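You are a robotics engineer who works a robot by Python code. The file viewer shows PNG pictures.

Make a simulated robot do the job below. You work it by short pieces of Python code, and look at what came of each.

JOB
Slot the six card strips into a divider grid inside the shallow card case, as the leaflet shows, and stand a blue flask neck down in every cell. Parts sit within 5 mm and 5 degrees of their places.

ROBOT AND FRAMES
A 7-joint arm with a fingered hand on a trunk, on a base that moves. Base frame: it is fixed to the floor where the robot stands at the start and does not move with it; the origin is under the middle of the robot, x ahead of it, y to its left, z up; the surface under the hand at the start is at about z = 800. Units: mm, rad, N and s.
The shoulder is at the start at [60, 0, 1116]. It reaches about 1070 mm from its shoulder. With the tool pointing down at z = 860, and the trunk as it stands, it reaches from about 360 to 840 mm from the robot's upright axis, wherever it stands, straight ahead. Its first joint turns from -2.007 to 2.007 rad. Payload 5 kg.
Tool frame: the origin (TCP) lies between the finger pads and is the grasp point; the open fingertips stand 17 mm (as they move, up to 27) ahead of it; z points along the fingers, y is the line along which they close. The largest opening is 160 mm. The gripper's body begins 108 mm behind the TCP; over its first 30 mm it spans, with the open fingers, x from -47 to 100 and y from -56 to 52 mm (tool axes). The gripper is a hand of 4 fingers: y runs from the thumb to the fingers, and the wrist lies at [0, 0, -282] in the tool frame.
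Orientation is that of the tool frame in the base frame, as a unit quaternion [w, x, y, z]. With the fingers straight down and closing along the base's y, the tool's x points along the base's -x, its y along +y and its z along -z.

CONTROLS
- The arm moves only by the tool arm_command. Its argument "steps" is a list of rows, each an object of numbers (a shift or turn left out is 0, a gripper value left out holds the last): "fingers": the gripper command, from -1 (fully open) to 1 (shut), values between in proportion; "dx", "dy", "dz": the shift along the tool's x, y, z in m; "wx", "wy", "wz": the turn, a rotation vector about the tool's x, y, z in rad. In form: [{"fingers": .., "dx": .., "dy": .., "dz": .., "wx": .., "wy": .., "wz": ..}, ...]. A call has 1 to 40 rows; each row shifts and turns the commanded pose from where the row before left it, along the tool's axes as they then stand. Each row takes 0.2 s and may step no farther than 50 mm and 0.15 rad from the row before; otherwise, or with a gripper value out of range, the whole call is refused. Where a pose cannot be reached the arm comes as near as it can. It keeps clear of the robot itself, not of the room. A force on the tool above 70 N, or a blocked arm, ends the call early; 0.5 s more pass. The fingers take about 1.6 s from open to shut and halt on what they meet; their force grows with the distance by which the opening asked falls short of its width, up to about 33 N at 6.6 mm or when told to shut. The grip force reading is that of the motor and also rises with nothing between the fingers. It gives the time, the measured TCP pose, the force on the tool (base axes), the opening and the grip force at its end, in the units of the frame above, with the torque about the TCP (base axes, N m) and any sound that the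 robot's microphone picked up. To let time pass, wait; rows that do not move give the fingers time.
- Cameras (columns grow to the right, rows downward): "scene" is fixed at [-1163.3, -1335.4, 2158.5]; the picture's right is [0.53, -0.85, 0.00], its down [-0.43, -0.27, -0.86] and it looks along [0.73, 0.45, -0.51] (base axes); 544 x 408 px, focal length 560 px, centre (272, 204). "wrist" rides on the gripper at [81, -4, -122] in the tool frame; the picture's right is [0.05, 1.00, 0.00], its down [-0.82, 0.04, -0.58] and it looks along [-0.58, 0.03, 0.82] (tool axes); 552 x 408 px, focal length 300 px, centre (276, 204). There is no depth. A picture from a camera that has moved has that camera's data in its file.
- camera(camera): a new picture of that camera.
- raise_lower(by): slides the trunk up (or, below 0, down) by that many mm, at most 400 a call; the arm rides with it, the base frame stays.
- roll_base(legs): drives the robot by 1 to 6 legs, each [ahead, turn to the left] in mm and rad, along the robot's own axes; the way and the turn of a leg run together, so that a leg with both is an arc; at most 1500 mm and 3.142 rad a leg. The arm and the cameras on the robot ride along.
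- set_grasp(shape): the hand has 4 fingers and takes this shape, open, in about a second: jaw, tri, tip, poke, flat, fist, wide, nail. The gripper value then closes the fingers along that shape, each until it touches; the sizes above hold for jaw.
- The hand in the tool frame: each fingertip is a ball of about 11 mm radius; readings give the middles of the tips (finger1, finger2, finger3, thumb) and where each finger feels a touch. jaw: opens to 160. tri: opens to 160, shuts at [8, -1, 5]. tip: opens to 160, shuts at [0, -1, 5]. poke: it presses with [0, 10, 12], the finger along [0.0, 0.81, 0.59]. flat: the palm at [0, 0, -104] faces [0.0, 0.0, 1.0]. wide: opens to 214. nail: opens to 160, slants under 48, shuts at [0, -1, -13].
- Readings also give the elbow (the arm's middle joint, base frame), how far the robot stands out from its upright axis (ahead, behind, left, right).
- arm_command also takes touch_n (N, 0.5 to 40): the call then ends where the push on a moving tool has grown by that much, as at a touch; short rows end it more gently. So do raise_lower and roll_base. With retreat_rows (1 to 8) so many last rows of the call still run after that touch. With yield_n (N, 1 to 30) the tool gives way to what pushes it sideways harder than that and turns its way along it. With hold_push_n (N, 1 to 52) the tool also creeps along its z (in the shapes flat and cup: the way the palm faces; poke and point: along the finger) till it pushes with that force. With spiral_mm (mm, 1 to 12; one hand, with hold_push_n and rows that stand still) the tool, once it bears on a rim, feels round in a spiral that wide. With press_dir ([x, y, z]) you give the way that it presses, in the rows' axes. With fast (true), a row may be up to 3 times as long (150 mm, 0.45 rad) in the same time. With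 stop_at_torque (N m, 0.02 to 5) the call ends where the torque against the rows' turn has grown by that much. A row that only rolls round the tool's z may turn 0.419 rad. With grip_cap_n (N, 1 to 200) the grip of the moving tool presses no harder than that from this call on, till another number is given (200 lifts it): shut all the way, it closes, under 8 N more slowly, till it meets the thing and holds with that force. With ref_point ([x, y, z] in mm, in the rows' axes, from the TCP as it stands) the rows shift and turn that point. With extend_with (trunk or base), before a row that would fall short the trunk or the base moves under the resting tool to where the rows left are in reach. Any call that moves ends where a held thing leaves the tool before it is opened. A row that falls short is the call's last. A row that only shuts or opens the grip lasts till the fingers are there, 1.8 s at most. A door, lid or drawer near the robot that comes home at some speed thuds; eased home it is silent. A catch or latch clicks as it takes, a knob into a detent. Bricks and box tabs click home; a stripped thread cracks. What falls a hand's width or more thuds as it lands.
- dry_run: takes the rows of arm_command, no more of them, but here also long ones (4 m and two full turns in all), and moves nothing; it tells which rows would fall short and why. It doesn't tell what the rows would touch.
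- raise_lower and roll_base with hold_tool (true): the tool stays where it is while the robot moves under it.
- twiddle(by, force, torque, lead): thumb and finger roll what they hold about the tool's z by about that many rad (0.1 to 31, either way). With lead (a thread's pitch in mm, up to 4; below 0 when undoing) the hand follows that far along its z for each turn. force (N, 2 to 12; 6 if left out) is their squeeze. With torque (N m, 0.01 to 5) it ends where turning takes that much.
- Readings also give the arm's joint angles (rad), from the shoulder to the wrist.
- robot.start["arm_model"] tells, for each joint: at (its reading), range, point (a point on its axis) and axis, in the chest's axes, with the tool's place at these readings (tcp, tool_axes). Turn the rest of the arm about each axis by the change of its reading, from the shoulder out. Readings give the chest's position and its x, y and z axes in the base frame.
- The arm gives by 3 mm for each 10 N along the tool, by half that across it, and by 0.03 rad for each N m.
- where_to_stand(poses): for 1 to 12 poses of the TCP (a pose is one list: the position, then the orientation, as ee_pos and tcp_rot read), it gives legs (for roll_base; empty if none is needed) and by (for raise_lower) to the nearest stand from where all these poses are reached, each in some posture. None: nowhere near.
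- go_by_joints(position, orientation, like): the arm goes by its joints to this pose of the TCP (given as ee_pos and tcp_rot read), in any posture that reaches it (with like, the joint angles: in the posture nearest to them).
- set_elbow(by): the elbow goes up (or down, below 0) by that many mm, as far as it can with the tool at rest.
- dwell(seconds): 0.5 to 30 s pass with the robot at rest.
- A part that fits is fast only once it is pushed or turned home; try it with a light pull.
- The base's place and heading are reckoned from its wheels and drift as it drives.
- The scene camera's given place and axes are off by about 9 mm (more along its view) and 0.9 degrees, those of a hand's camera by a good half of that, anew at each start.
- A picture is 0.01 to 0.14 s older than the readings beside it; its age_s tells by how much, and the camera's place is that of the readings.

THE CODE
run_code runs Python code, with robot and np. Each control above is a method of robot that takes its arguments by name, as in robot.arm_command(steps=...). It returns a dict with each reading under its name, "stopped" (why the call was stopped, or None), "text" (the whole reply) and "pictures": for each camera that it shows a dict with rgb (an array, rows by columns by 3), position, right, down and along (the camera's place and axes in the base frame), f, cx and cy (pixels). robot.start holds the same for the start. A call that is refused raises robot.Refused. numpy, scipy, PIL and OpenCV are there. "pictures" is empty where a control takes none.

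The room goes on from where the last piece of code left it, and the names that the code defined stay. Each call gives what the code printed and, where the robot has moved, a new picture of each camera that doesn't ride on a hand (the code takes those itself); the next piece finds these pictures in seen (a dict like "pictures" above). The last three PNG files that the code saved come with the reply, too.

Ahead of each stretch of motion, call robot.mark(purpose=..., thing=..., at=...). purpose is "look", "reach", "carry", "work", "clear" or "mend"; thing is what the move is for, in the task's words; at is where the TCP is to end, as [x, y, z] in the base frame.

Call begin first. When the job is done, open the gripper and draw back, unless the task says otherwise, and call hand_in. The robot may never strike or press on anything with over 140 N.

Request:
begin()

```text
The code runs in /workdir/runs/start0.
time: 0.0
ee_pos: [588.5, 220.5, 1073.8]
tcp_rot: [0.0, 0.0, 1.0, 0.0]
force: [0.7, -0.1, 0.0]
moment: [0.0, 0.0, 0.02]
opening: 160.1
grip_force: 0.1
shape: jaw
fingertips: [[29.5, 90.4, 6.5], [-0.2, 90.2, 7.3], [-30.2, 89.5, 7.3], [-0.2, -91.2, 3.9]]
joint angles: [-0.269, 0.415, 0.169, 1.515, -0.487, 1.443, -1.536]
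elbow: [242.6, 51.4, 1455.0]
trunk travel left (down, up): [-725.0, 265.0]
robot x, y, heading: [1.6, -0.8, -0.002]
stands out: [639.0, 302.0, 345.0, 345.0]
chest position: [0.4, 0.6, 1116.2]
chest axes: [[1.0, 0.0, -0.0001], [0.0, 1.0, -0.0001], [0.0001, 0.0001, 1.0]]
at 0 s; pictures: scene
```

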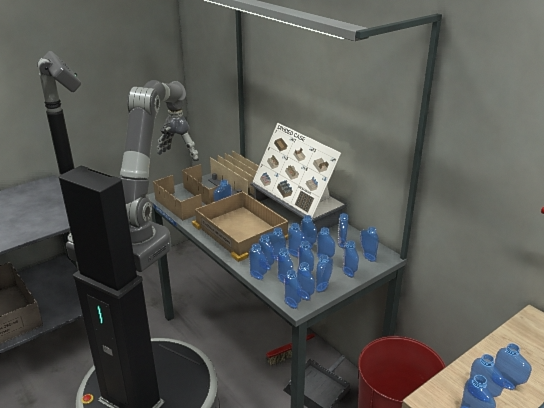

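```python
from PIL import Image
import cv2, json
print({k:(v if k!='pictures' else list(v)) for k,v in robot.start.items() if k!='text'})
r=robot.camera(camera='wrist')
print(r['text'])
w=r['pictures']['wrist']
print({k:v for k,v in w.items() if k!='rgb'})
s=robot.camera(camera='scene')['pictures']['scene']
print({k:v for k,v in s.items() if k!='rgb'})
Image.fromarray(w['rgb']).resize((1104,816),Image.LANCZOS).save('w.png')
Image.fromarray(s['rgb']).crop((140,110,410,330)).resize((1350,1100),Image.LANCZOS).save('s.png')
```

```text
{'stopped': None, 'time': 0.0, 'ee_pos': [588.5, 220.5, 1073.8], 'tcp_rot': [0.0, 0.0, 1.0, 0.0], 'force': [0.7, -0.1, 0.0], 'moment': [0.0, 0.0, 0.02], 'opening': 160.1, 'grip_force': 0.1, 'shape': 'jaw', 'fingertips': [[29.5, 90.4, 6.5], [-0.2, 90.2, 7.3], [-30.2, 89.5, 7.3], [-0.2, -91.2, 3.9]], 'joint angles': [-0.269, 0.415, 0.169, 1.515, -0.487, 1.443, -1.536], 'elbow': [242.6, 51.4, 1455.0], 'trunk travel left (down, up)': [-725.0, 265.0], 'robot x, y, heading': [1.6, -0.8, -0.002], 'stands out': [639.0, 302.0, 345.0, 345.0], 'chest position': [0.4, 0.6, 1116.2], 'chest axes': [[1.0, 0.0, -0.0001], [0.0, 1.0, -0.0001], [0.0001, 0.0001, 1.0]], 'pictures': ['scene', 'wrist'], 'arm_model': {'at': [-0.26843, 0.41486, 0.16982, 1.51512, -0.48712, 1.44269, -1.53572], 'range': [[-1.95477, 1.95477], [-0.31416, 2.70526], [-2.56563, 2.56563], [0.03491, 2.56563], [-2.86234, 2.86234], [-2.86234, 2.86234], [-3.00197, 3.00197]], 'point': [[59.9, -0.1, -99.9], [59.9, -0.1, 0.1], [105.0, 12.3, 106.3], [242.9, 57.1, 338.4], [362.7, 111.7, 332.0], [588.7, 220.7, 239.6], [588.7, 220.7, 169.6]], 'axis': [[0.0001, 0.0001, -1.0], [-0.2653, 0.9642, 0.0001], [0.3886, 0.1068, 0.9152], [-0.4107, 0.9092, 0.0682], [0.8452, 0.4077, -0.3456], [-0.0302, 0.8655, -0.5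], [0.0002, 0.0002, -1.0]], 'slides': [False, False, False, False, False, False, False], 'tcp': [588.7, 220.7, -42.2], 'tool_axes': [[-1.0, 0.0001, -0.0002], [0.0001, 1.0, 0.0002], [0.0002, 0.0002, -1.0]]}}
taken
{'position': array([ 509.5,  217.7, 1196.4]), 'right': array([-5.150e-02,  9.987e-01, -7.000e-04]), 'down': array([0.815 , 0.0424, 0.5779]), 'along': array([ 0.5771,  0.0291, -0.8161]), 'f': 300.2, 'cx': 276.0, 'cy': 204.0, 'age_s': 0.02}
{'position': array([-1163.3, -1335.4,  2158.5]), 'right': array([ 0.5264, -0.8503,  0.    ]), 'down': array([-0.4336, -0.2684, -0.8602]), 'along': array([ 0.7314,  0.4528, -0.51  ]), 'f': 560.5, 'cx': 272.0, 'cy': 204.0, 'age_s': 0.044}
at 0 s; pictures: w.png, s.png
```

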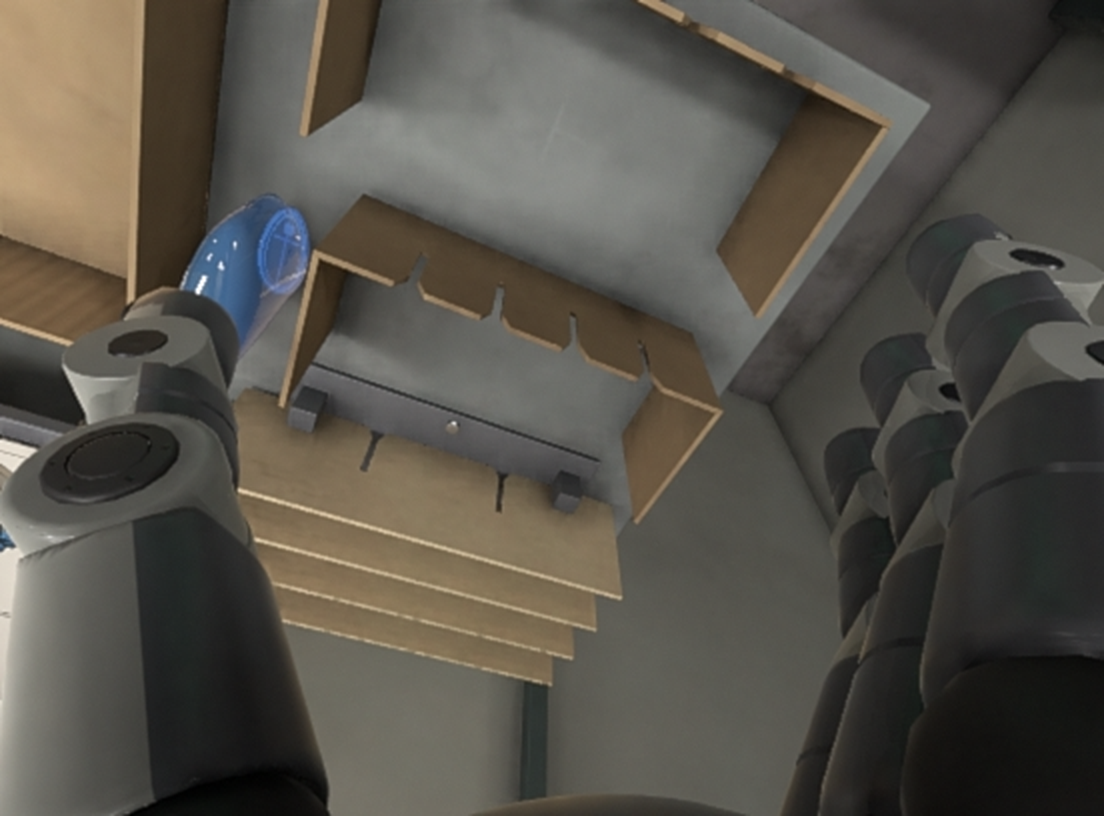

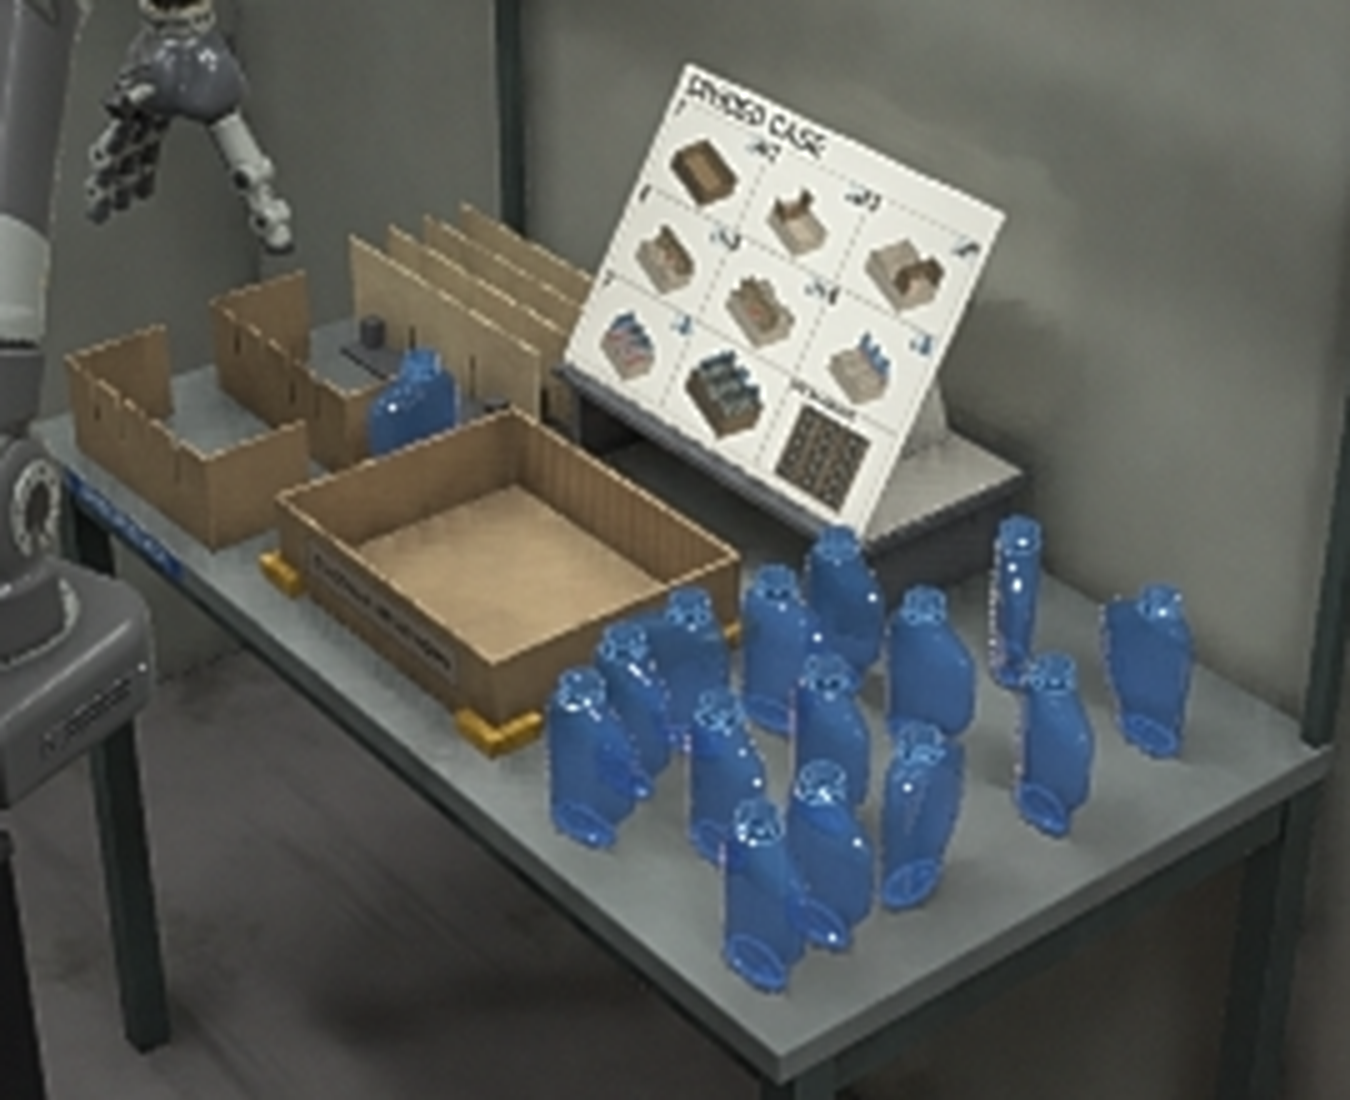

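```python
import os, pickle
from scipy.spatial.transform import Rotation as Rot
np.set_printoptions(precision=1, suppress=True, linewidth=160)
def ray(p,u,v):
    d=p['along']+p['right']*(u-p['cx'])/p['f']+p['down']*(v-p['cy'])/p['f']
    return np.array(p['position'],float), d/np.linalg.norm(d)
def onz(p,u,v,z):
    o,d=ray(p,u,v); return o+d*(z-o[2])/d[2]
def proj(p,X):
    X=np.asarray(X,float)-p['position']
    z=X@p['along']
    return np.stack([p['cx']+p['f']*(X@p['right'])/z, p['cy']+p['f']*(X@p['down'])/z],-1)
S0=s; W0=w
def sc(u,v): return (140+u/5,110+v/5)
for n,(u,v,z) in dict(tab_fr=(782,1050,800),tab_br=(1330,750,800),tab_fl=(30,425,800),
   case_fr_b=(492,735,800),case_fr=(492,663,880),case_fl=(279,497,880),case_bl=(513,408,880),case_br=(738,555,880),
   leaf_bl=(565,365,900),leaf_br=(860,540,900),U1=(212,548,800),U1t=(208,462,890),U1l=(67,357,890)).items():
    print(n,onz(S0,*sc(u,v),z))
for n,(u,v,z) in dict(tabcorner=(928,104,800),U1b=(808,92,800),U1b2=(718,252,800),U1b3=(364,100,800),U2b=(364,195,800),U2b2=(694,333,800),
   U1t=(888,124,890),U1t2=(757,316,890),U1t3=(303,134,890),U2t=(316,251,890),U2t2=(722,410,890),U2t3=(637,522,890),U2t4=(281,407,890)).items():
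    print(n,onz(W0,u/2,v/2,z))
s2=robot.camera(camera='scene')['pictures']['scene']
print(np.abs(s2['rgb'].astype(int)-S0['rgb']).mean())
Image.fromarray(s['rgb']).crop((245,115,350,225)).resize((1050,1100),Image.BICUBIC).save('s.png')
```

```text
tab_fr [ 148.9 -624.1  800. ]
tab_br [ 692.1 -827.7  800. ]
tab_fl [534.3 439.4 800. ]
case_fr_b [ 350.3 -236.4  800. ]
case_fr [ 341.5 -245.5  880. ]
case_fl [454.1  60.3 880. ]
case_bl [694.4 -24.7 880. ]
case_br [ 584.6 -331.4  880. ]
leaf_bl [759.1 -40.3 900. ]
leaf_br [ 631.9 -422.8  900. ]
U1 [452.8 143.5 800. ]
U1t [455.6 140.9 890. ]
U1l [538.  382.1 890. ]
tabcorner [556.7 444.  800. ]
U1b [554.1 370.7 800. ]
U1b2 [653.5 338.4 800. ]
U1b3 [571.9 108.9 800. ]
U2b [627.6 101.7 800. ]
U2b2 [716.1 333.7 800. ]
U1t [555.3 377.4 890. ]
U1t2 [656.7 340.8 890. ]
U1t3 [573.8 102.9 890. ]
U2t [631.3  99.  890. ]
U2t2 [722.2 335.1 890. ]
U2t3 [823.7 295.1 890. ]
U2t4 [734.2  59.5 890. ]
0.8006445838139177
at 0 s; pictures: s.png
```

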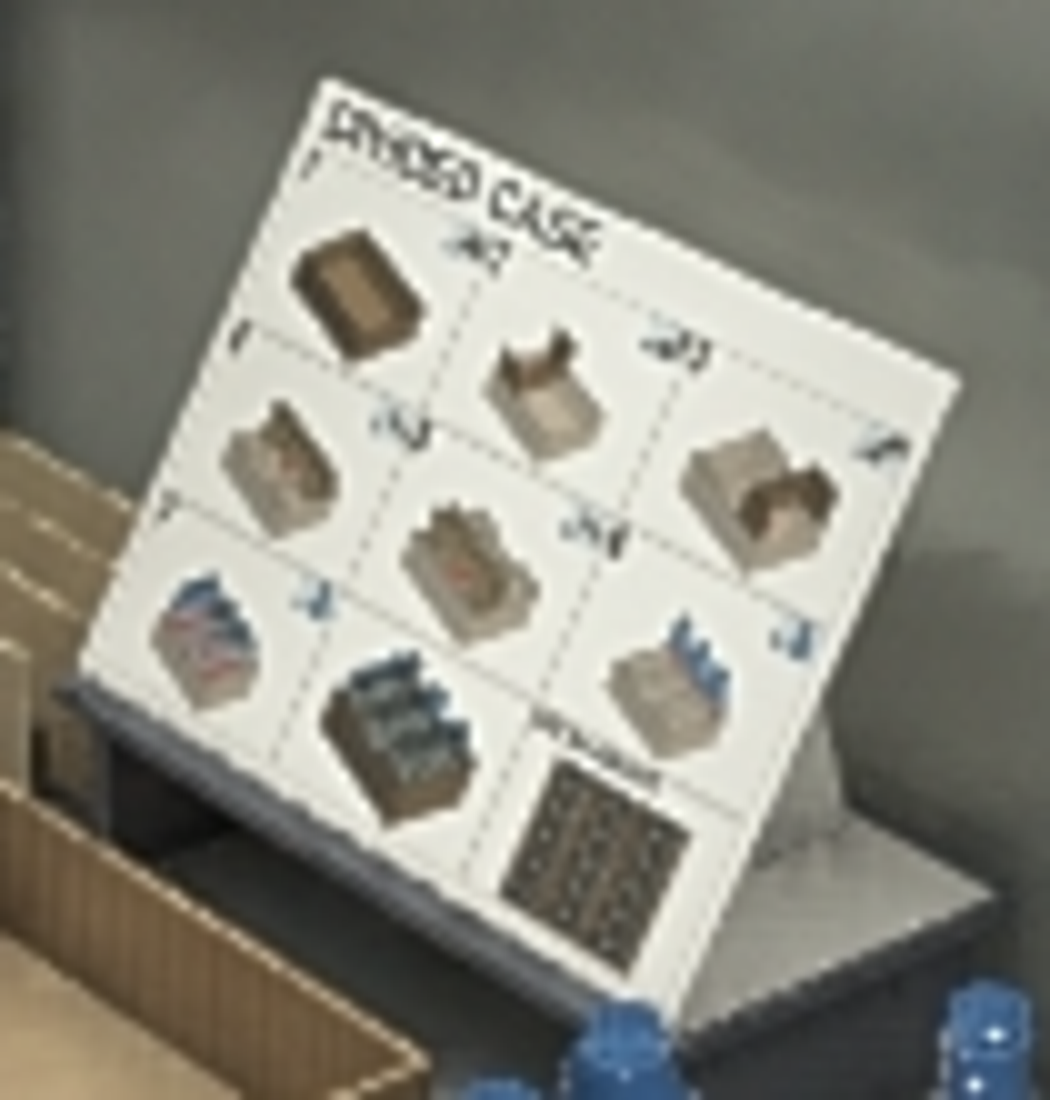

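```python
from scipy.optimize import least_squares
from scipy.spatial.transform import Slerp
def q2R(q): return Rot.from_quat([q[1],q[2],q[3],q[0]]).as_matrix()
def R2q(R):
    q=Rot.from_matrix(R).as_quat(); return [float(q[3]),float(q[0]),float(q[1]),float(q[2])]
def Rz(d): return Rot.from_euler('z',d,degrees=True).as_matrix()
def Ry(d): return Rot.from_euler('y',d,degrees=True).as_matrix()
def Rx(d): return Rot.from_euler('x',d,degrees=True).as_matrix()
RD=np.diag([-1.,1,-1])
class St: pass
G=St(); G.last=robot.start; G.f=-1.0; G.pics=[]; G.log=[]
def upd(r):
    if 'ee_pos' in r: G.last=r; G.log.append({k:v for k,v in r.items() if k not in('pictures','text')})
    return r
def pose(): return np.array(G.last['ee_pos'],float), q2R(G.last['tcp_rot'])
def rows_from(P,R,p0=None,R0=None,F=None):
    if p0 is None: p0,R0=pose()
    rows=[]
    for i,(p,Rm) in enumerate(zip(P,R)):
        d=R0.T@(p-p0)/1000; wv=Rot.from_matrix(R0.T@Rm).as_rotvec()
        row=dict(dx=float(d[0]),dy=float(d[1]),dz=float(d[2]),wx=float(wv[0]),wy=float(wv[1]),wz=float(wv[2]))
        if F is not None and F[i] is not None: row['fingers']=float(F[i])
        rows.append(row); p0,R0=p,Rm
    return rows
def line(p0,R0,p1,R1,step=40,rstep=0.12,nmin=1):
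    p0=np.array(p0,float);p1=np.array(p1,float)
    wv=Rot.from_matrix(R0.T@R1).as_rotvec()
    n=max(nmin,int(np.ceil(np.linalg.norm(p1-p0)/step-1e-6)),int(np.ceil(np.linalg.norm(wv)/rstep-1e-6)))
    return [p0+(p1-p0)*k/n for k in range(1,n+1)],[R0@Rot.from_rotvec(wv*k/n).as_matrix() for k in range(1,n+1)]
def brief(r):
    print('t',r.get('time'),'pos',r.get('ee_pos'),'F',r.get('force'),'M',r.get('moment'),'open',r.get('opening'),'grip',r.get('grip_force'),'stop',r.get('stopped'))
    ks=[k for k in r if k not in ('time','ee_pos','force','moment','opening','grip_force','stopped','tcp_rot','shape','fingertips','elbow','trunk travel left (down, up)','robot x, y, heading','stands out','chest position','chest axes','pictures','text')]
    print('   ',{k:r[k] for k in ks})
def snap(name=None,scale=2):
    p=robot.camera(camera='wrist')['pictures']['wrist']
    p['ee']=pose(); p['base']=G.last['robot x, y, heading']; G.pics.append(p)
    if name: Image.fromarray(p['rgb']).resize((552*scale,408*scale),Image.LANCZOS).save(name)
    return p
W0['ee']=pose(); G.pics.append(W0)
# leaflet rectangle
pts=[sc(565,365),sc(860,540),sc(1005,213),sc(688,63)]
def lf(x,z0=890):
    c=np.array([x[0],x[1],z0]); a=Rz(x[2])@[1,0,0]; l=Rz(x[2])@[0,1,0]; up=a*np.cos(np.radians(x[5]))+np.array([0,0,np.sin(np.radians(x[5]))])
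    return np.array([c+l*x[3]/2,c-l*x[3]/2,c-l*x[3]/2+up*x[4],c+l*x[3]/2+up*x[4]])
o=least_squares(lambda x:(proj(S0,lf(x))-pts).ravel(),[700,-230,-20,400,300,55]); print(o.x,o.cost,lf(o.x),lf(o.x).mean(0))
Rl=Rz(-20)@Ry(-12)@RD
camT=np.array([81,-4,-122.]); alongT=np.array([-0.577,0.029,0.816])
cen=lf(o.x).mean(0); cam=cen-Rl@alongT*350; pl=cam-Rl@camT
print(cam,pl,Rl)
P,R=line(*pose(),pl,Rl)
print(robot.dry_run(steps=rows_from(P,R))['text'])
```

```text
[ 710.7 -222.4  -18.8  410.5  304.    60.3] 0.18356895377612198 [[ 776.9  -28.1  890. ]
 [ 644.5 -416.7  890. ]
 [ 787.2 -465.3 1154. ]
 [ 919.6  -76.8 1154. ]] [ 782.  -246.7 1022. ]
[ 537.1 -168.4 1259.4] [ 636.8 -200.4 1156.9] [[-0.9  0.3  0.2]
 [ 0.3  0.9 -0.1]
 [-0.2  0.  -1. ]]
every row is in reach
fingertips at the last pose, as now bent (base frame): [[642.0, -106.0, 1144.0], [669.0, -116.0, 1150.0], [697.0, -126.0, 1156.0], [606.0, -287.0, 1153.0]]
at 0 s; pictures: scene
```

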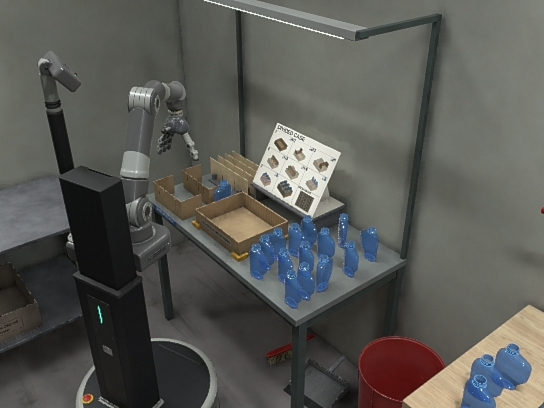

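```python
robot.mark(purpose='look',thing='leaflet and card case',at=[float(x) for x in pl])
rows=rows_from(P,R); n=len(rows)//2
r=upd(robot.arm_command(steps=rows[:n])); brief(r); W1=snap('w1.png')
P2,R2=line(*pose(),pl,Rl)
r=upd(robot.arm_command(steps=rows_from(P2,R2))); brief(r); W2=snap('w2.png')
print(r['text'])
```

```text
t 1.5 pos [613.0, 28.8, 1110.7] F [0.0, 0.0, -1.0] M [-0.01, 0.0, -0.03] open 160.1 grip 0.0 stop None
    {'joint angles': [-0.017, 0.271, 0.059, 1.621, -0.436, 1.372, -1.712], "joints allow a turn about the tool's z of": [4.887, -1.396]}
t 3.2 pos [635.0, -200.5, 1159.6] F [0.0, -0.8, 0.3] M [0.01, -0.02, -0.03] open 160.1 grip 0.0 stop None
    {'joint angles': [0.272, 0.312, -0.08, 1.459, -0.361, 1.374, -1.965], "joints allow a turn about the tool's z of": [6.283, -1.047]}
time: 3.2
ee_pos: [635.0, -200.5, 1159.6]
tcp_rot: [0.103, 0.172, 0.98, -0.018]
force: [0.0, -0.8, 0.3]
moment: [0.01, -0.02, -0.03]
opening: 160.1
grip_force: 0.0
shape: jaw
fingertips: [[29.8, 90.0, 6.3], [-0.3, 89.6, 6.2], [-30.3, 89.7, 5.8], [-0.2, -91.2, 3.9]]
joint angles: [0.272, 0.312, -0.08, 1.459, -0.361, 1.374, -1.965]
elbow: [212.9, -45.2, 1471.3]
joints allow a turn about the tool's z of: [6.283, -1.047]
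trunk travel left (down, up): [-725.0, 265.0]
robot x, y, heading: [1.6, -0.8, -0.002]
stands out: [709.0, 302.0, 345.0, 345.0]
chest position: [0.2, 0.7, 1116.2]
chest axes: [[1.0, 0.0001, 0.0001], [-0.0001, 1.0, -0.0002], [-0.0001, 0.0002, 1.0]]
at 3 s; pictures: scene, w1.png, w2.png
```

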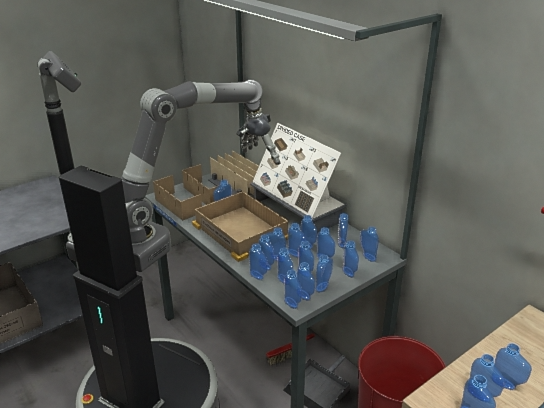

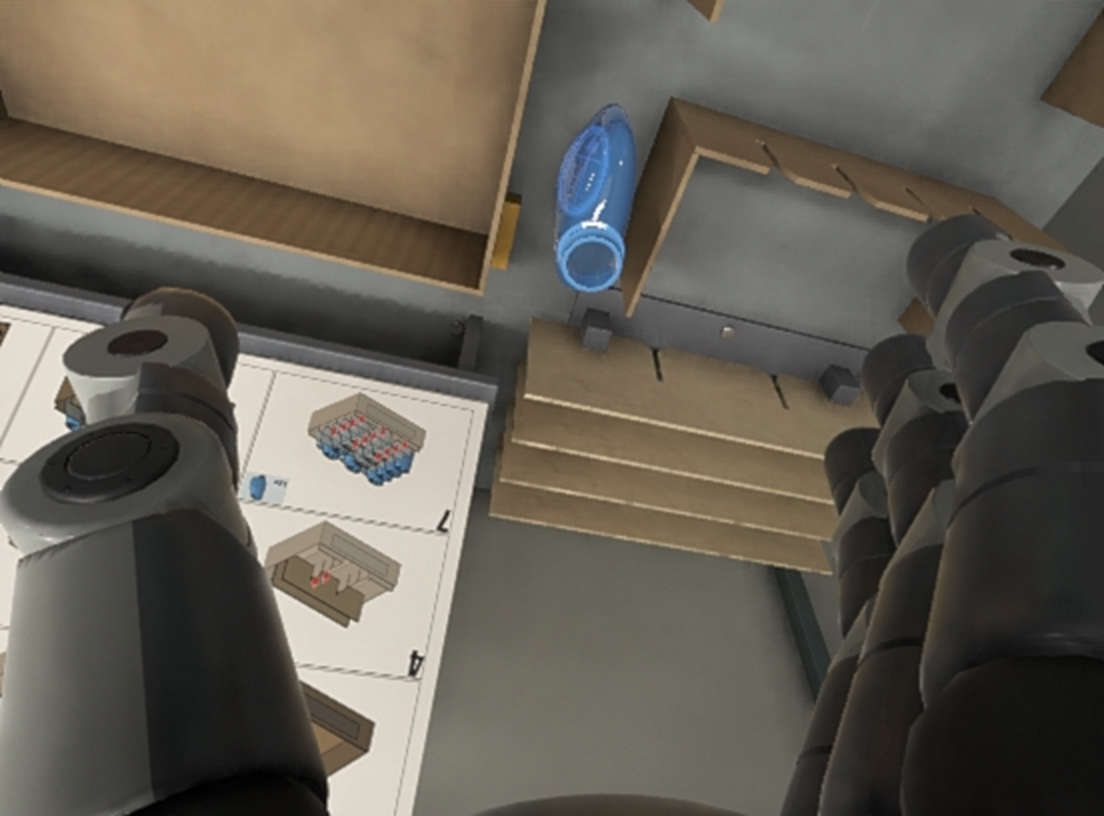

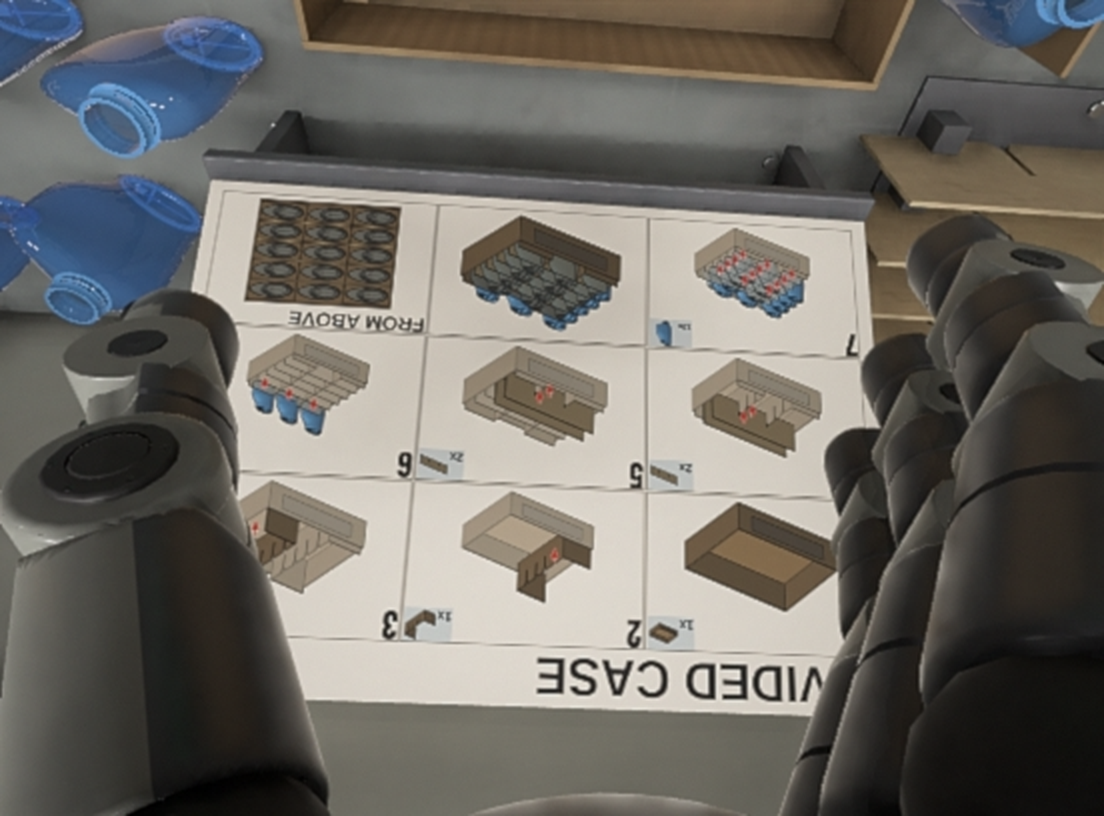

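```python
def avg(cam='wrist',n=6):
    return np.mean([robot.camera(camera=cam)['pictures'][cam]['rgb'].astype(float) for _ in range(n)],0).round().astype(np.uint8)
A=avg(); W2['rgb']=A
im=Image.fromarray(A)
im.crop((110,160,430,325)).rotate(180).resize((1600,825),Image.BICUBIC).save('a.png')
im.crop((110,90,430,180)).rotate(180).resize((1600,450),Image.BICUBIC).save('b.png')
Image.fromarray(W1['rgb']).crop((115,185,235,325)).rotate(180).resize((960,1120),Image.BICUBIC).save('c.png')
```

```text
at 3 s; pictures: a.png, b.png, c.png
```

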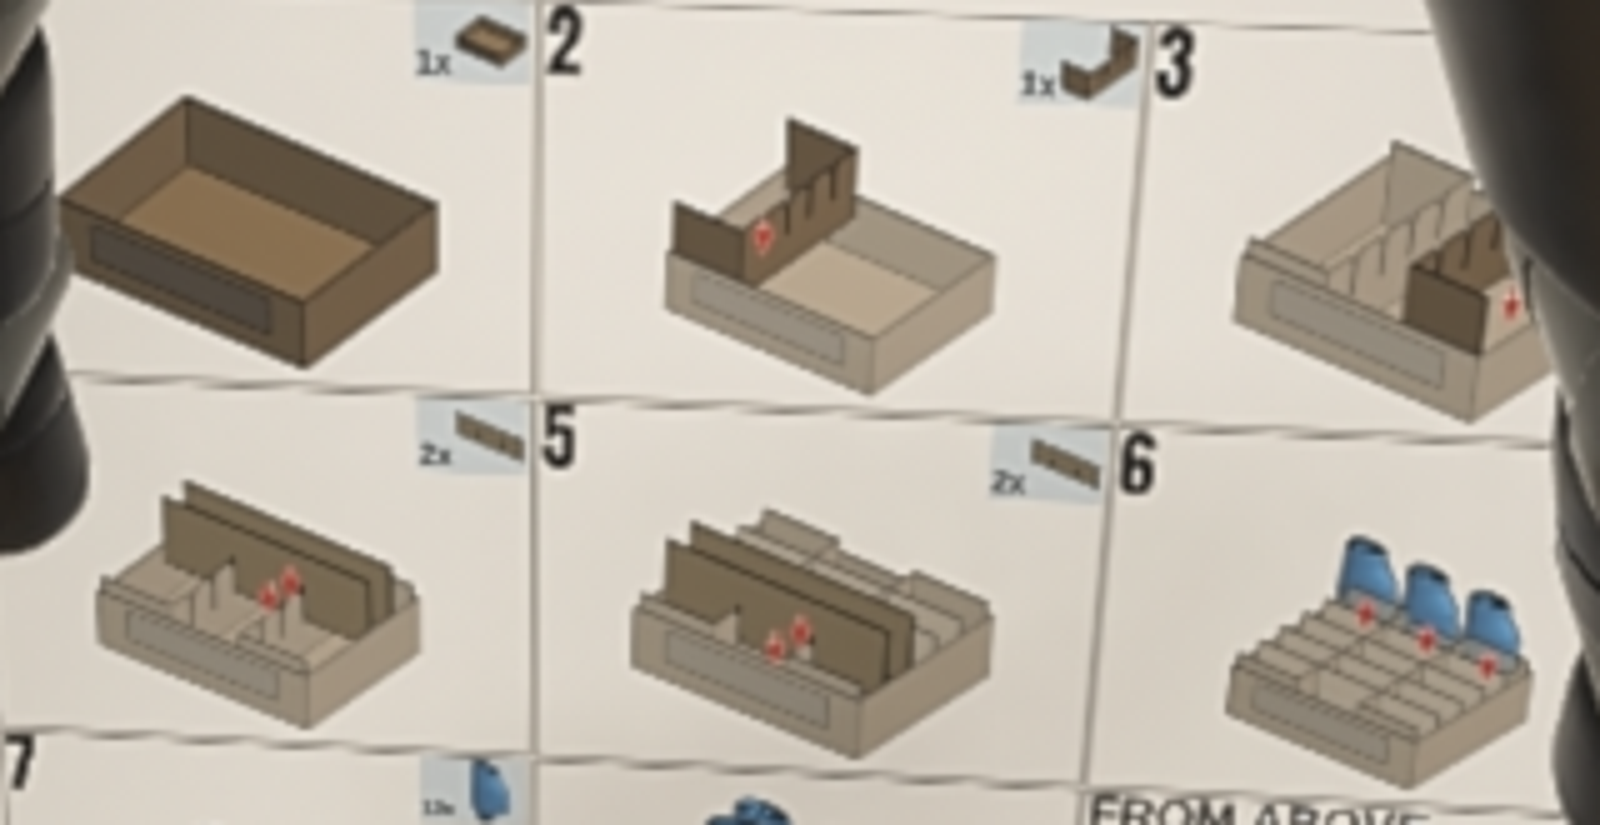

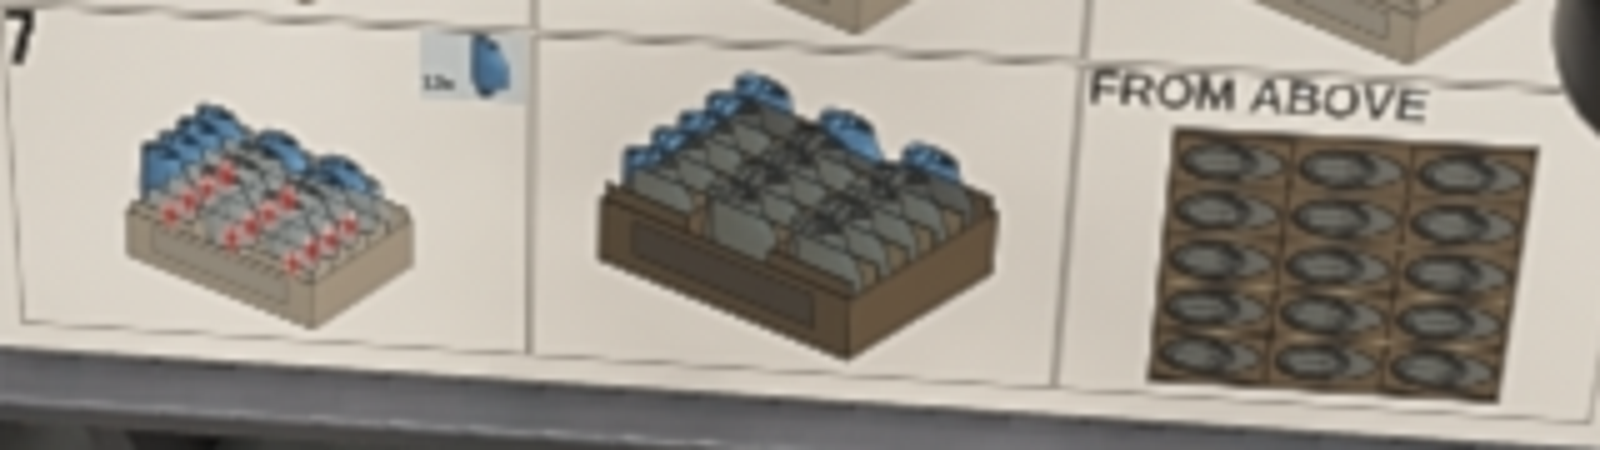

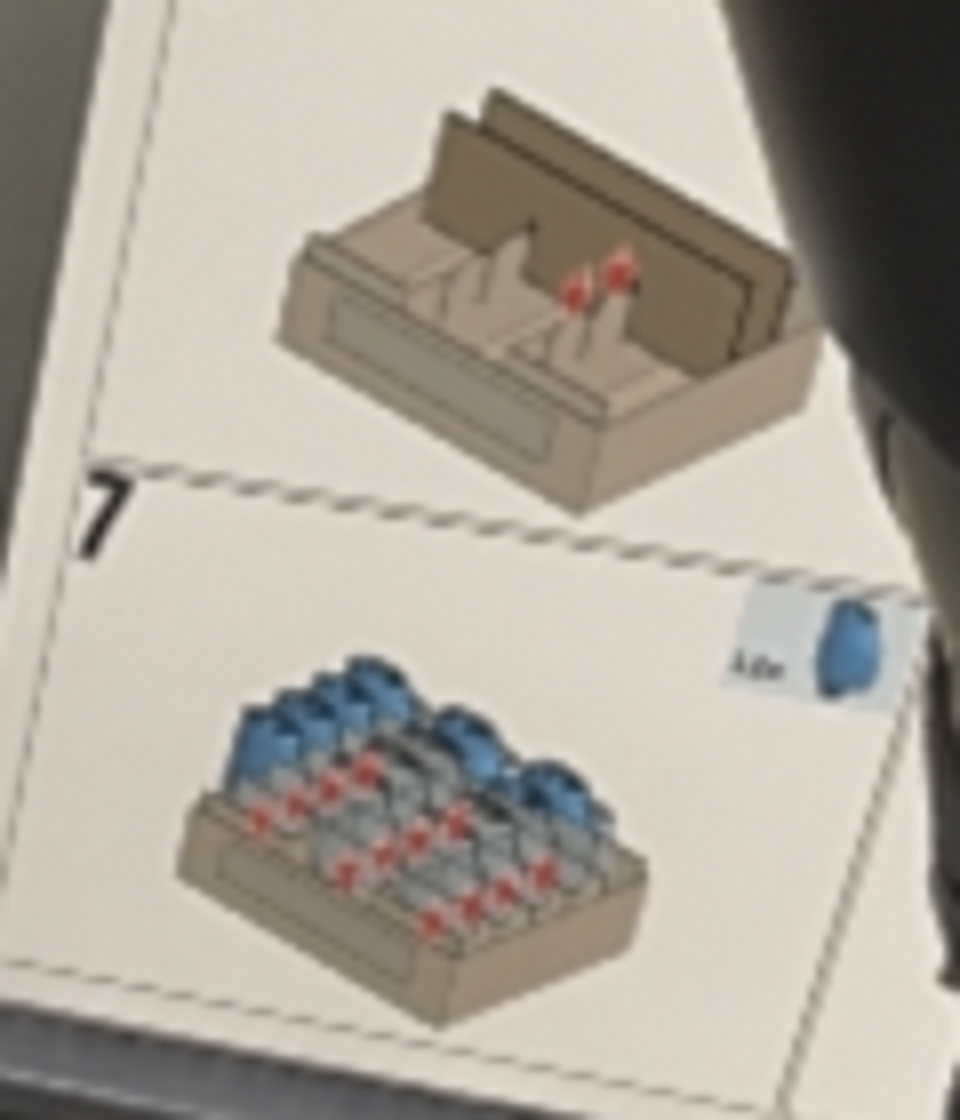

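```python
import time
T20=Rz(-20)
def tb(a,l,z): return T20@np.array([a,l,z],float)
def bt(p): return T20.T@np.asarray(p,float)
def snap(name=None,scale=2,n=3):
    ps=[robot.camera(camera='wrist')['pictures']['wrist'] for _ in range(n+1)][1:]
    p=ps[-1]; p['rgb']=np.mean([q['rgb'].astype(float) for q in ps],0).round().astype(np.uint8)
    p['ee']=pose(); p['base']=G.last['robot x, y, heading']; G.pics.append(p)
    if name: Image.fromarray(p['rgb']).resize((552*scale,408*scale),Image.LANCZOS).save(name)
    return p
def goto(p,R,step=40,rstep=0.12,f=None,nmin=1,quiet=False,**kw):
    P,Rs=line(*pose(),p,R,step,rstep,nmin)
    F=None
    if f is not None:
        F=list(np.linspace(G.f,f,len(P)+1)[1:]); G.f=f
    r=upd(robot.arm_command(steps=rows_from(P,Rs,F=F),**kw))
    if not quiet or r['stopped']: brief(r)
    return r
RA=Rz(-110)@RD
robot.mark(purpose='reach',thing='first U-shaped card strip',at=[505,260,870])
p0,R0=pose(); pA=tb(535,185,1105)
Pm,Rm=line(p0,R0,pA,RA,1e9,1e9,2)
goto(Pm[0],Rm[0]); W3=snap('w1.png')
goto(pA,RA); W4=snap('w2.png')
```

```text
t 5.0 pos [599.1, -104.8, 1130.7] F [0.1, -0.4, -0.2] M [0.03, 0.0, 0.03] open 160.1 grip 0.1 stop None
    {'joint angles': [0.04, 0.251, -0.141, 1.6, -0.436, 1.417, -0.997], "joints allow a turn about the tool's z of": [4.189, -2.094]}
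t 6.8 pos [566.3, -7.1, 1104.4] F [0.2, 0.4, 0.4] M [-0.01, 0.02, -0.02] open 160.1 grip 0.0 stop None
    {'joint angles': [-0.129, 0.22, -0.166, 1.707, -0.379, 1.438, -0.11], "joints allow a turn about the tool's z of": [4.887, -2.967]}
at 7 s; pictures: scene, w1.png, w2.png
```

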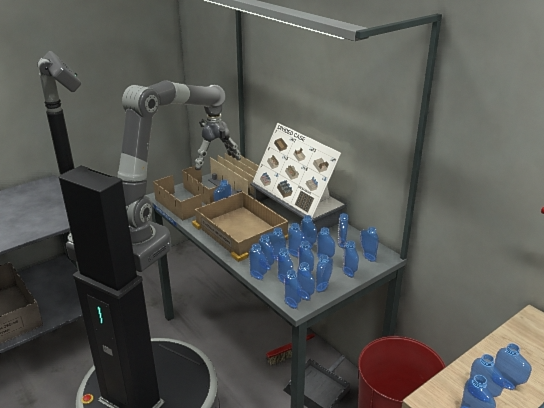

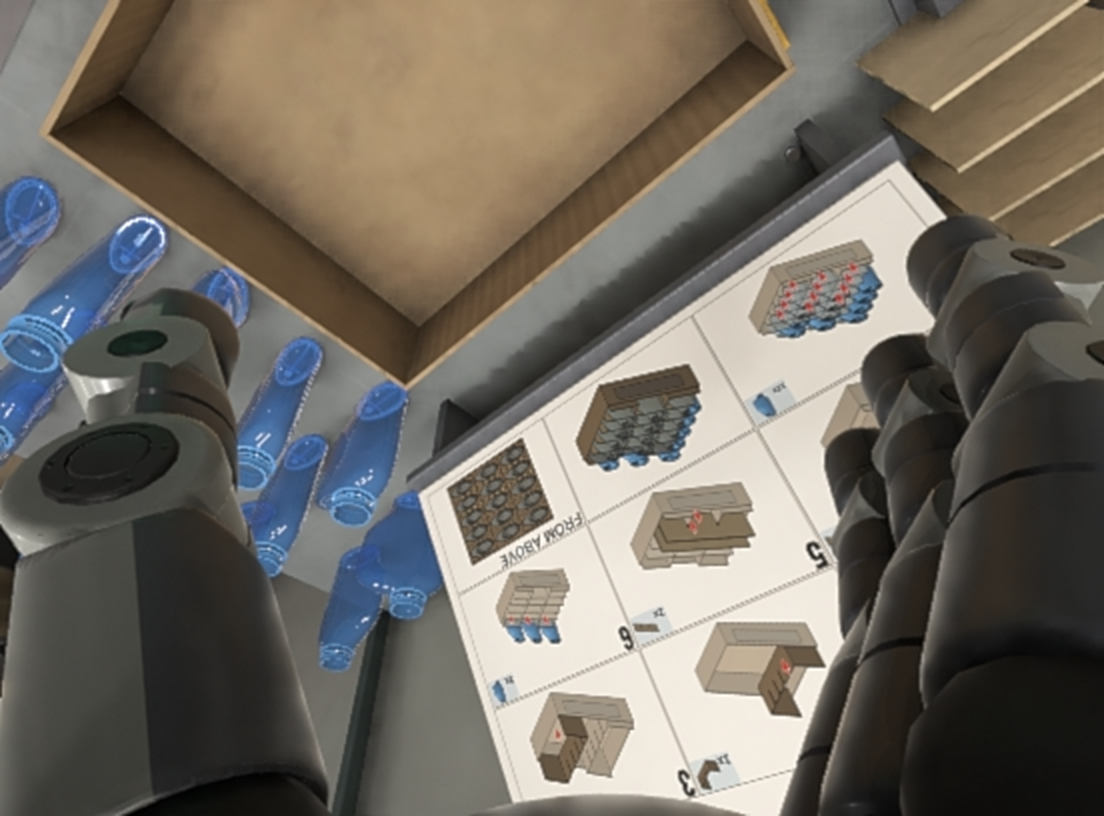

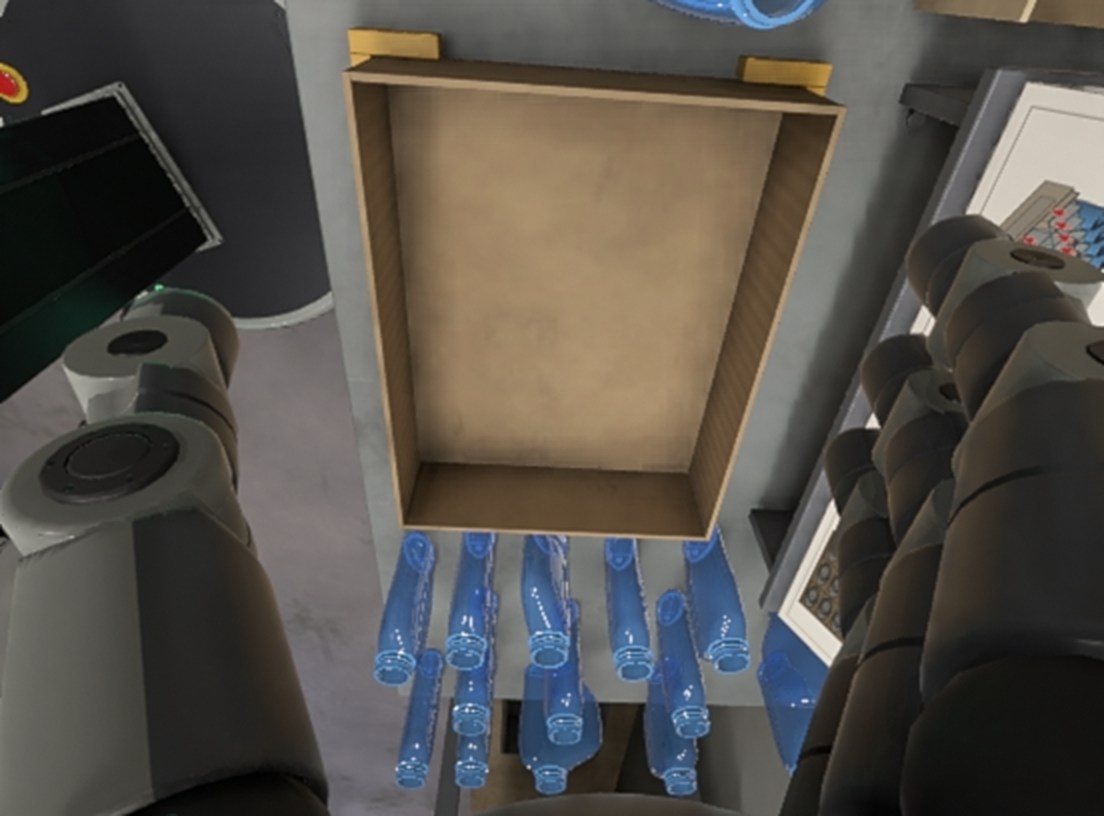

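```python
from scipy.ndimage import map_coordinates
from scipy.special import erf
G.cal=np.zeros(8)
def camof(p,cal=None,d=None):
    cal=G.cal if cal is None else cal
    Rn=np.stack([p['right'],p['down'],p['along']],1); u,_,vt=np.linalg.svd(Rn); Rn=u@vt
    R=Rn@Rot.from_rotvec(cal[3:6]/1000).as_matrix(); o=np.array(p['position'],float)+Rn@cal[:3]
    if d is not None: o=o+d[:3]; R=Rot.from_rotvec(d[3:6]/1000).as_matrix()@R
    return o,R,p['f']+cal[6],cal[7]/100
def pj(c,X):
    o,R,f,k=c; Y=(np.asarray(X,float)-o)@R; n=Y[...,:2]/Y[...,2:3]
    n=n*(1+k*(n**2).sum(-1,keepdims=True))
    return n*f+[276,204]
def rayc(c,u,v):
    o,R,f,k=c; n=(np.array([u,v],float)-[276,204])/f; m=n.copy()
    for _ in range(5): m=n/(1+k*(m@m))
    d=R@[m[0],m[1],1]; return o,d/np.linalg.norm(d)
def atz(p,u,v,z):
    o,d=rayc(camof(p),u,v); return o+d*(z-o[2])/d[2]
obs={ 'BL':{1:(484,294),2:(876,86),3:(795,68),4:(845,107)},'BR':{2:(303,48),3:(407,390),4:(711,540)},'FR':{3:(42,133),4:(402,528)},
 'bl':{2:(833,38),3:(748,40)},'br':{1:(8,117),3:(418,326),4:(688,472)},'fr':{3:(120,93),4:(420,462)},
 'U2t':{0:(316,251),1:(696,148)},'U2w':{0:(281,407),1:(629,315),2:(1063,77)},'U2b':{0:(364,195),1:(673,97)},'U1w':{0:(303,134),1:(713,22)},'U1wb':{0:(718,252),1:(1041,98)},
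 'screw':{0:(452,427),1:(727,331),2:(1096,108)},'f1':{0:(238,391),1:(531,317),2:(861,136),3:(857,66)},'f1t':{1:(524,396),2:(910,207),3:(932,110)},
 'ledgeL':{1:(499,385),2:(873,197),3:(893,135),4:(986,70)},'ledgeR':{2:(205,152),3:(409,478),4:(760,608)},
 'sheetL':{1:(489,404),2:(866,222),3:(898,162),4:(1026,83)},'sheetR':{2:(210,180),3:(421,493),4:(778,617)},'scr2':{1:(457,326),2:(769,162),3:(792,152),4:(913,120)}}
names=list(obs)
def tri(ob,pics=None):
    pics=G.pics if pics is None else pics
    A=np.zeros((3,3));b=np.zeros(3)
    for i,(u,v) in ob.items():
        o,d=rayc(camof(pics[i]),u/2,v/2); M=np.eye(3)-np.outer(d,d); A+=M; b+=M@o
    return np.linalg.solve(A,b)
X0=np.array([tri(obs[n]) for n in names])
def res(x):
    cal=x[:8]; X=x[8:].reshape(-1,3); cs=[camof(p,cal) for p in G.pics]; r=[]
    for n,Xi in zip(names,X):
        for i,uv in obs[n].items(): r+=list((pj(cs[i],Xi)-np.array(uv)/2)/0.6)
    return np.r_[r,cal[:3]/4,cal[3:6]/8,cal[6]/1,cal[7]/1]
o=least_squares(res,np.r_[np.zeros(8),X0.ravel()],loss='soft_l1')
print(o.x[:8].round(2),np.sqrt(np.mean(o.fun**2))*0.6); G.cal=o.x[:8]
k=0
for n,Xi in zip(names,o.x[8:].reshape(-1,3)):
    m=2*len(obs[n]); print(n,bt(Xi),(o.fun[k:k+m]*0.6)); k+=m
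```

```text
[-5.1 -0.2  5.  -8.3 10.2 -2.8  0.4 -0.9] 0.7818585721127125
BL [686.5 219.5 875.5] [-0.1 -0.5  0.4  0.1 -0.2  1.1  0.  -0.4]
BR [ 687.4 -116.4  874.9] [ 0.2  0.1 -0.3  1.1 -0.3 -0.6]
FR [ 427.7 -103.4  886.3] [ 0.2  0.1 -1.1  0. ]
bl [684.1 216.9 796.7] [ 0.   0.1 -0.1 -0.1]
br [ 679.8 -106.2  802. ] [ 0.  -0.1  0.3  0.2 -0.3  0. ]
fr [430.7 -99.5 809.8] [ 0.2  0.1 -0.4  0. ]
U2t [561.5 311.1 894.3] [-0.  -0.1  0.   0.1]
U2w [668.  310.6 895.5] [ 0.3 -0.1 -0.7  0.8  0.1 -0.3]
U2b [559.4 312.2 801.4] [-0.  -0.3  0.1  0.3]
U1w [506.9 295.5 896.1] [-0.  -0.1  0.   0.1]
U1wb [499.3 537.  807.1] [-0.  -1.7  0.1  1. ]
screw [712.6 421.1 805.3] [ 0.1 -0.2 -0.3  0.2  0.1  0. ]
f1 [742.8 261.2 806.1] [ 2.4  0.1 -0.8  1.3  1.2 -0.5 -0.7  0.4]
f1t [748.9 263.6 895.4] [ 1.4  0.2  0.  -1.4 -0.   1.4]
ledgeL [748.9 242.3 888. ] [-0.5 -0.6  0.6 -0.3 -2.5  0.2  3.6 -0.4]
ledgeR [ 745.1 -186.2  890. ] [ 0.2  0.  -1.8  2.2  0.1 -1.1]
sheetL [761.  238.5 898.3] [-0.3  0.3 -0.  -0.5 -0.   0.1  0.  -0.2]
sheetR [ 757.3 -183.   901.6] [ 0.2 -0.  -1.9  2.2  0.2 -1. ]
scr2 [773.7 204.1 791.6] [-0.4 -0.2  0.4 -0.3 -0.4  1.2  0.2 -1. ]
at 7 s; pictures: none, as the robot has not moved
```

```python
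def Phi(x): return 0.5*(1+erf(x/np.sqrt(2)))
def lin(p):
    if 'lin' not in p: p['lin']=p['rgb'].astype(float)
    return p['lin']
def samp(p,uv):
    I=lin(p); return np.stack([map_coordinates(I[...,c],[uv[...,1]-0.5,uv[...,0]-0.5],order=1,mode='nearest') for c in range(3)],-1)
def edge_at(p,uv,tg,w=0,rng=3,half=4,sig=0.75,ext=2.5):
    nr=np.array([-tg[1],tg[0]]); L=rng+w/2+ext
    s=np.arange(-L,L+.01,0.33); t=np.arange(-half,half+.01,1.0)
    g=uv+s[:,None,None]*nr+t[None,:,None]*tg
    prof=samp(p,g).mean(1); best=None; cs=np.arange(-rng,rng+.01,0.1); sc_=[]
    for c in cs:
        wt=np.clip((w/2+ext-np.abs(s-c))/0.8,0,1)
        B=np.stack([np.ones_like(s),Phi((s-c)/sig)],1) if w==0 else np.stack([np.ones_like(s),Phi((s-c+w/2)/sig),Phi((s-c-w/2)/sig)],1)
        co=np.linalg.lstsq(B*wt[:,None],prof*wt[:,None],rcond=None)[0]
        e=(((B@co-prof)*wt[:,None])**2).sum(); m=(prof*wt[:,None]**2).sum(0)/(wt**2).sum(); v=(((prof-m)*wt[:,None])**2).sum()
        q=(v+60)/(e+60)
        if w>0 and (co[1].sum()<0 or co[2].sum()>25): q=1
        sc_.append(q)
    i=int(np.argmax(sc_)); return uv+cs[i]*nr,nr,sc_[i],cs[i]
def trace(p,a,b,w=0,rng=3,n=14):
    a=np.array(a,float)/2;b=np.array(b,float)/2; tg=(b-a)/np.linalg.norm(b-a)
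    return [edge_at(p,a+(b-a)*f,tg,w,rng) for f in np.linspace(0.05,0.95,n)]
for p,a,b,w in [(W4,(349,76),(405,525),2.5),(W4,(840,110),(708,537),2.5),(W4,(349,76),(840,110),3.5),(W4,(289,5),(380,600),0),(W3,(48,133),(407,386),3),(W3,(407,386),(790,68),3),(W2,(306,45),(873,83),3),(W2,(205,152),(873,197),0),(W1,(0,272),(499,385),0),(W0,(928,104),(735,385),0)]:
    e=trace(p,a,b,w); c=np.array([x[3] for x in e]); f=np.linspace(-1,1,len(c)); print(c.round(1),np.polyfit(f,c,2).round(2).tolist(),np.median([x[2] for x in e]).round())
Image.fromarray(W4['rgb']).crop((160,10,300,90)).resize((1400,800),Image.NEAREST).save('a.png')
```

```text
[0.8 0.9 1.  1.1 1.2 1.3 1.4 1.5 1.6 1.7 1.8 1.8 1.9 2. ] [-0.06, 0.6, 1.45] 268.0
[-0.9 -0.9 -0.9 -0.9 -0.8 -0.6 -0.6 -0.5 -0.5 -0.4 -0.3 -0.3 -0.2 -0.2] [0.01, 0.41, -0.58] 208.0
[ 0.5  0.1 -0.4 -0.3 -0.3 -0.2 -0.2 -0.3 -0.2 -0.1 -0.1  0.   0.   0.5] [0.65, 0.07, -0.32] 49.0
[ 2.   1.8  1.6  1.4  1.1  0.9  0.6 -0.1 -0.4 -1.  -1.5 -1.2 -1.4 -1.6] [0.03, -2.04, 0.15] 239.0
[1.8 1.8 1.8 1.7 1.5 1.7 1.7 1.7 1.6 1.6 1.5 1.4 1.5 1.4] [-0.03, -0.19, 1.63] 87.0
[0.7 0.8 0.9 0.9 0.9 1.  1.  1.2 1.1 1.1 1.2 1.2 1.3 1.3] [-0.05, 0.28, 1.06] 157.0
[-0.1  0.1  0.3  0.3  0.5  0.5  0.7  0.8  1.   1.1  1.4  1.5  1.5  1.6] [0.01, 0.87, 0.8] 56.0
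[ 1.9  1.7  1.8  1.6  1.7  1.5  1.7  1.5  1.5  1.3  1.4  1.2 -2.2  1.1] [-0.76, -0.89, 1.56] 87.0
[-0.1 -0.4 -0.6 -1.1  2.9  2.3 -2.  -1.9 -2.1 -2.4 -2.6 -2.9  1.   0.7] [1.15, -0.64, -1.1] 94.0
[-1.8 -1.4 -1.  -0.7 -0.4  0.   0.3  0.6  1.   1.3  1.5  1.9  2.3  2.7] [-0.01, 2.18, 0.46] 128.0
at 7 s; pictures: a.png
```

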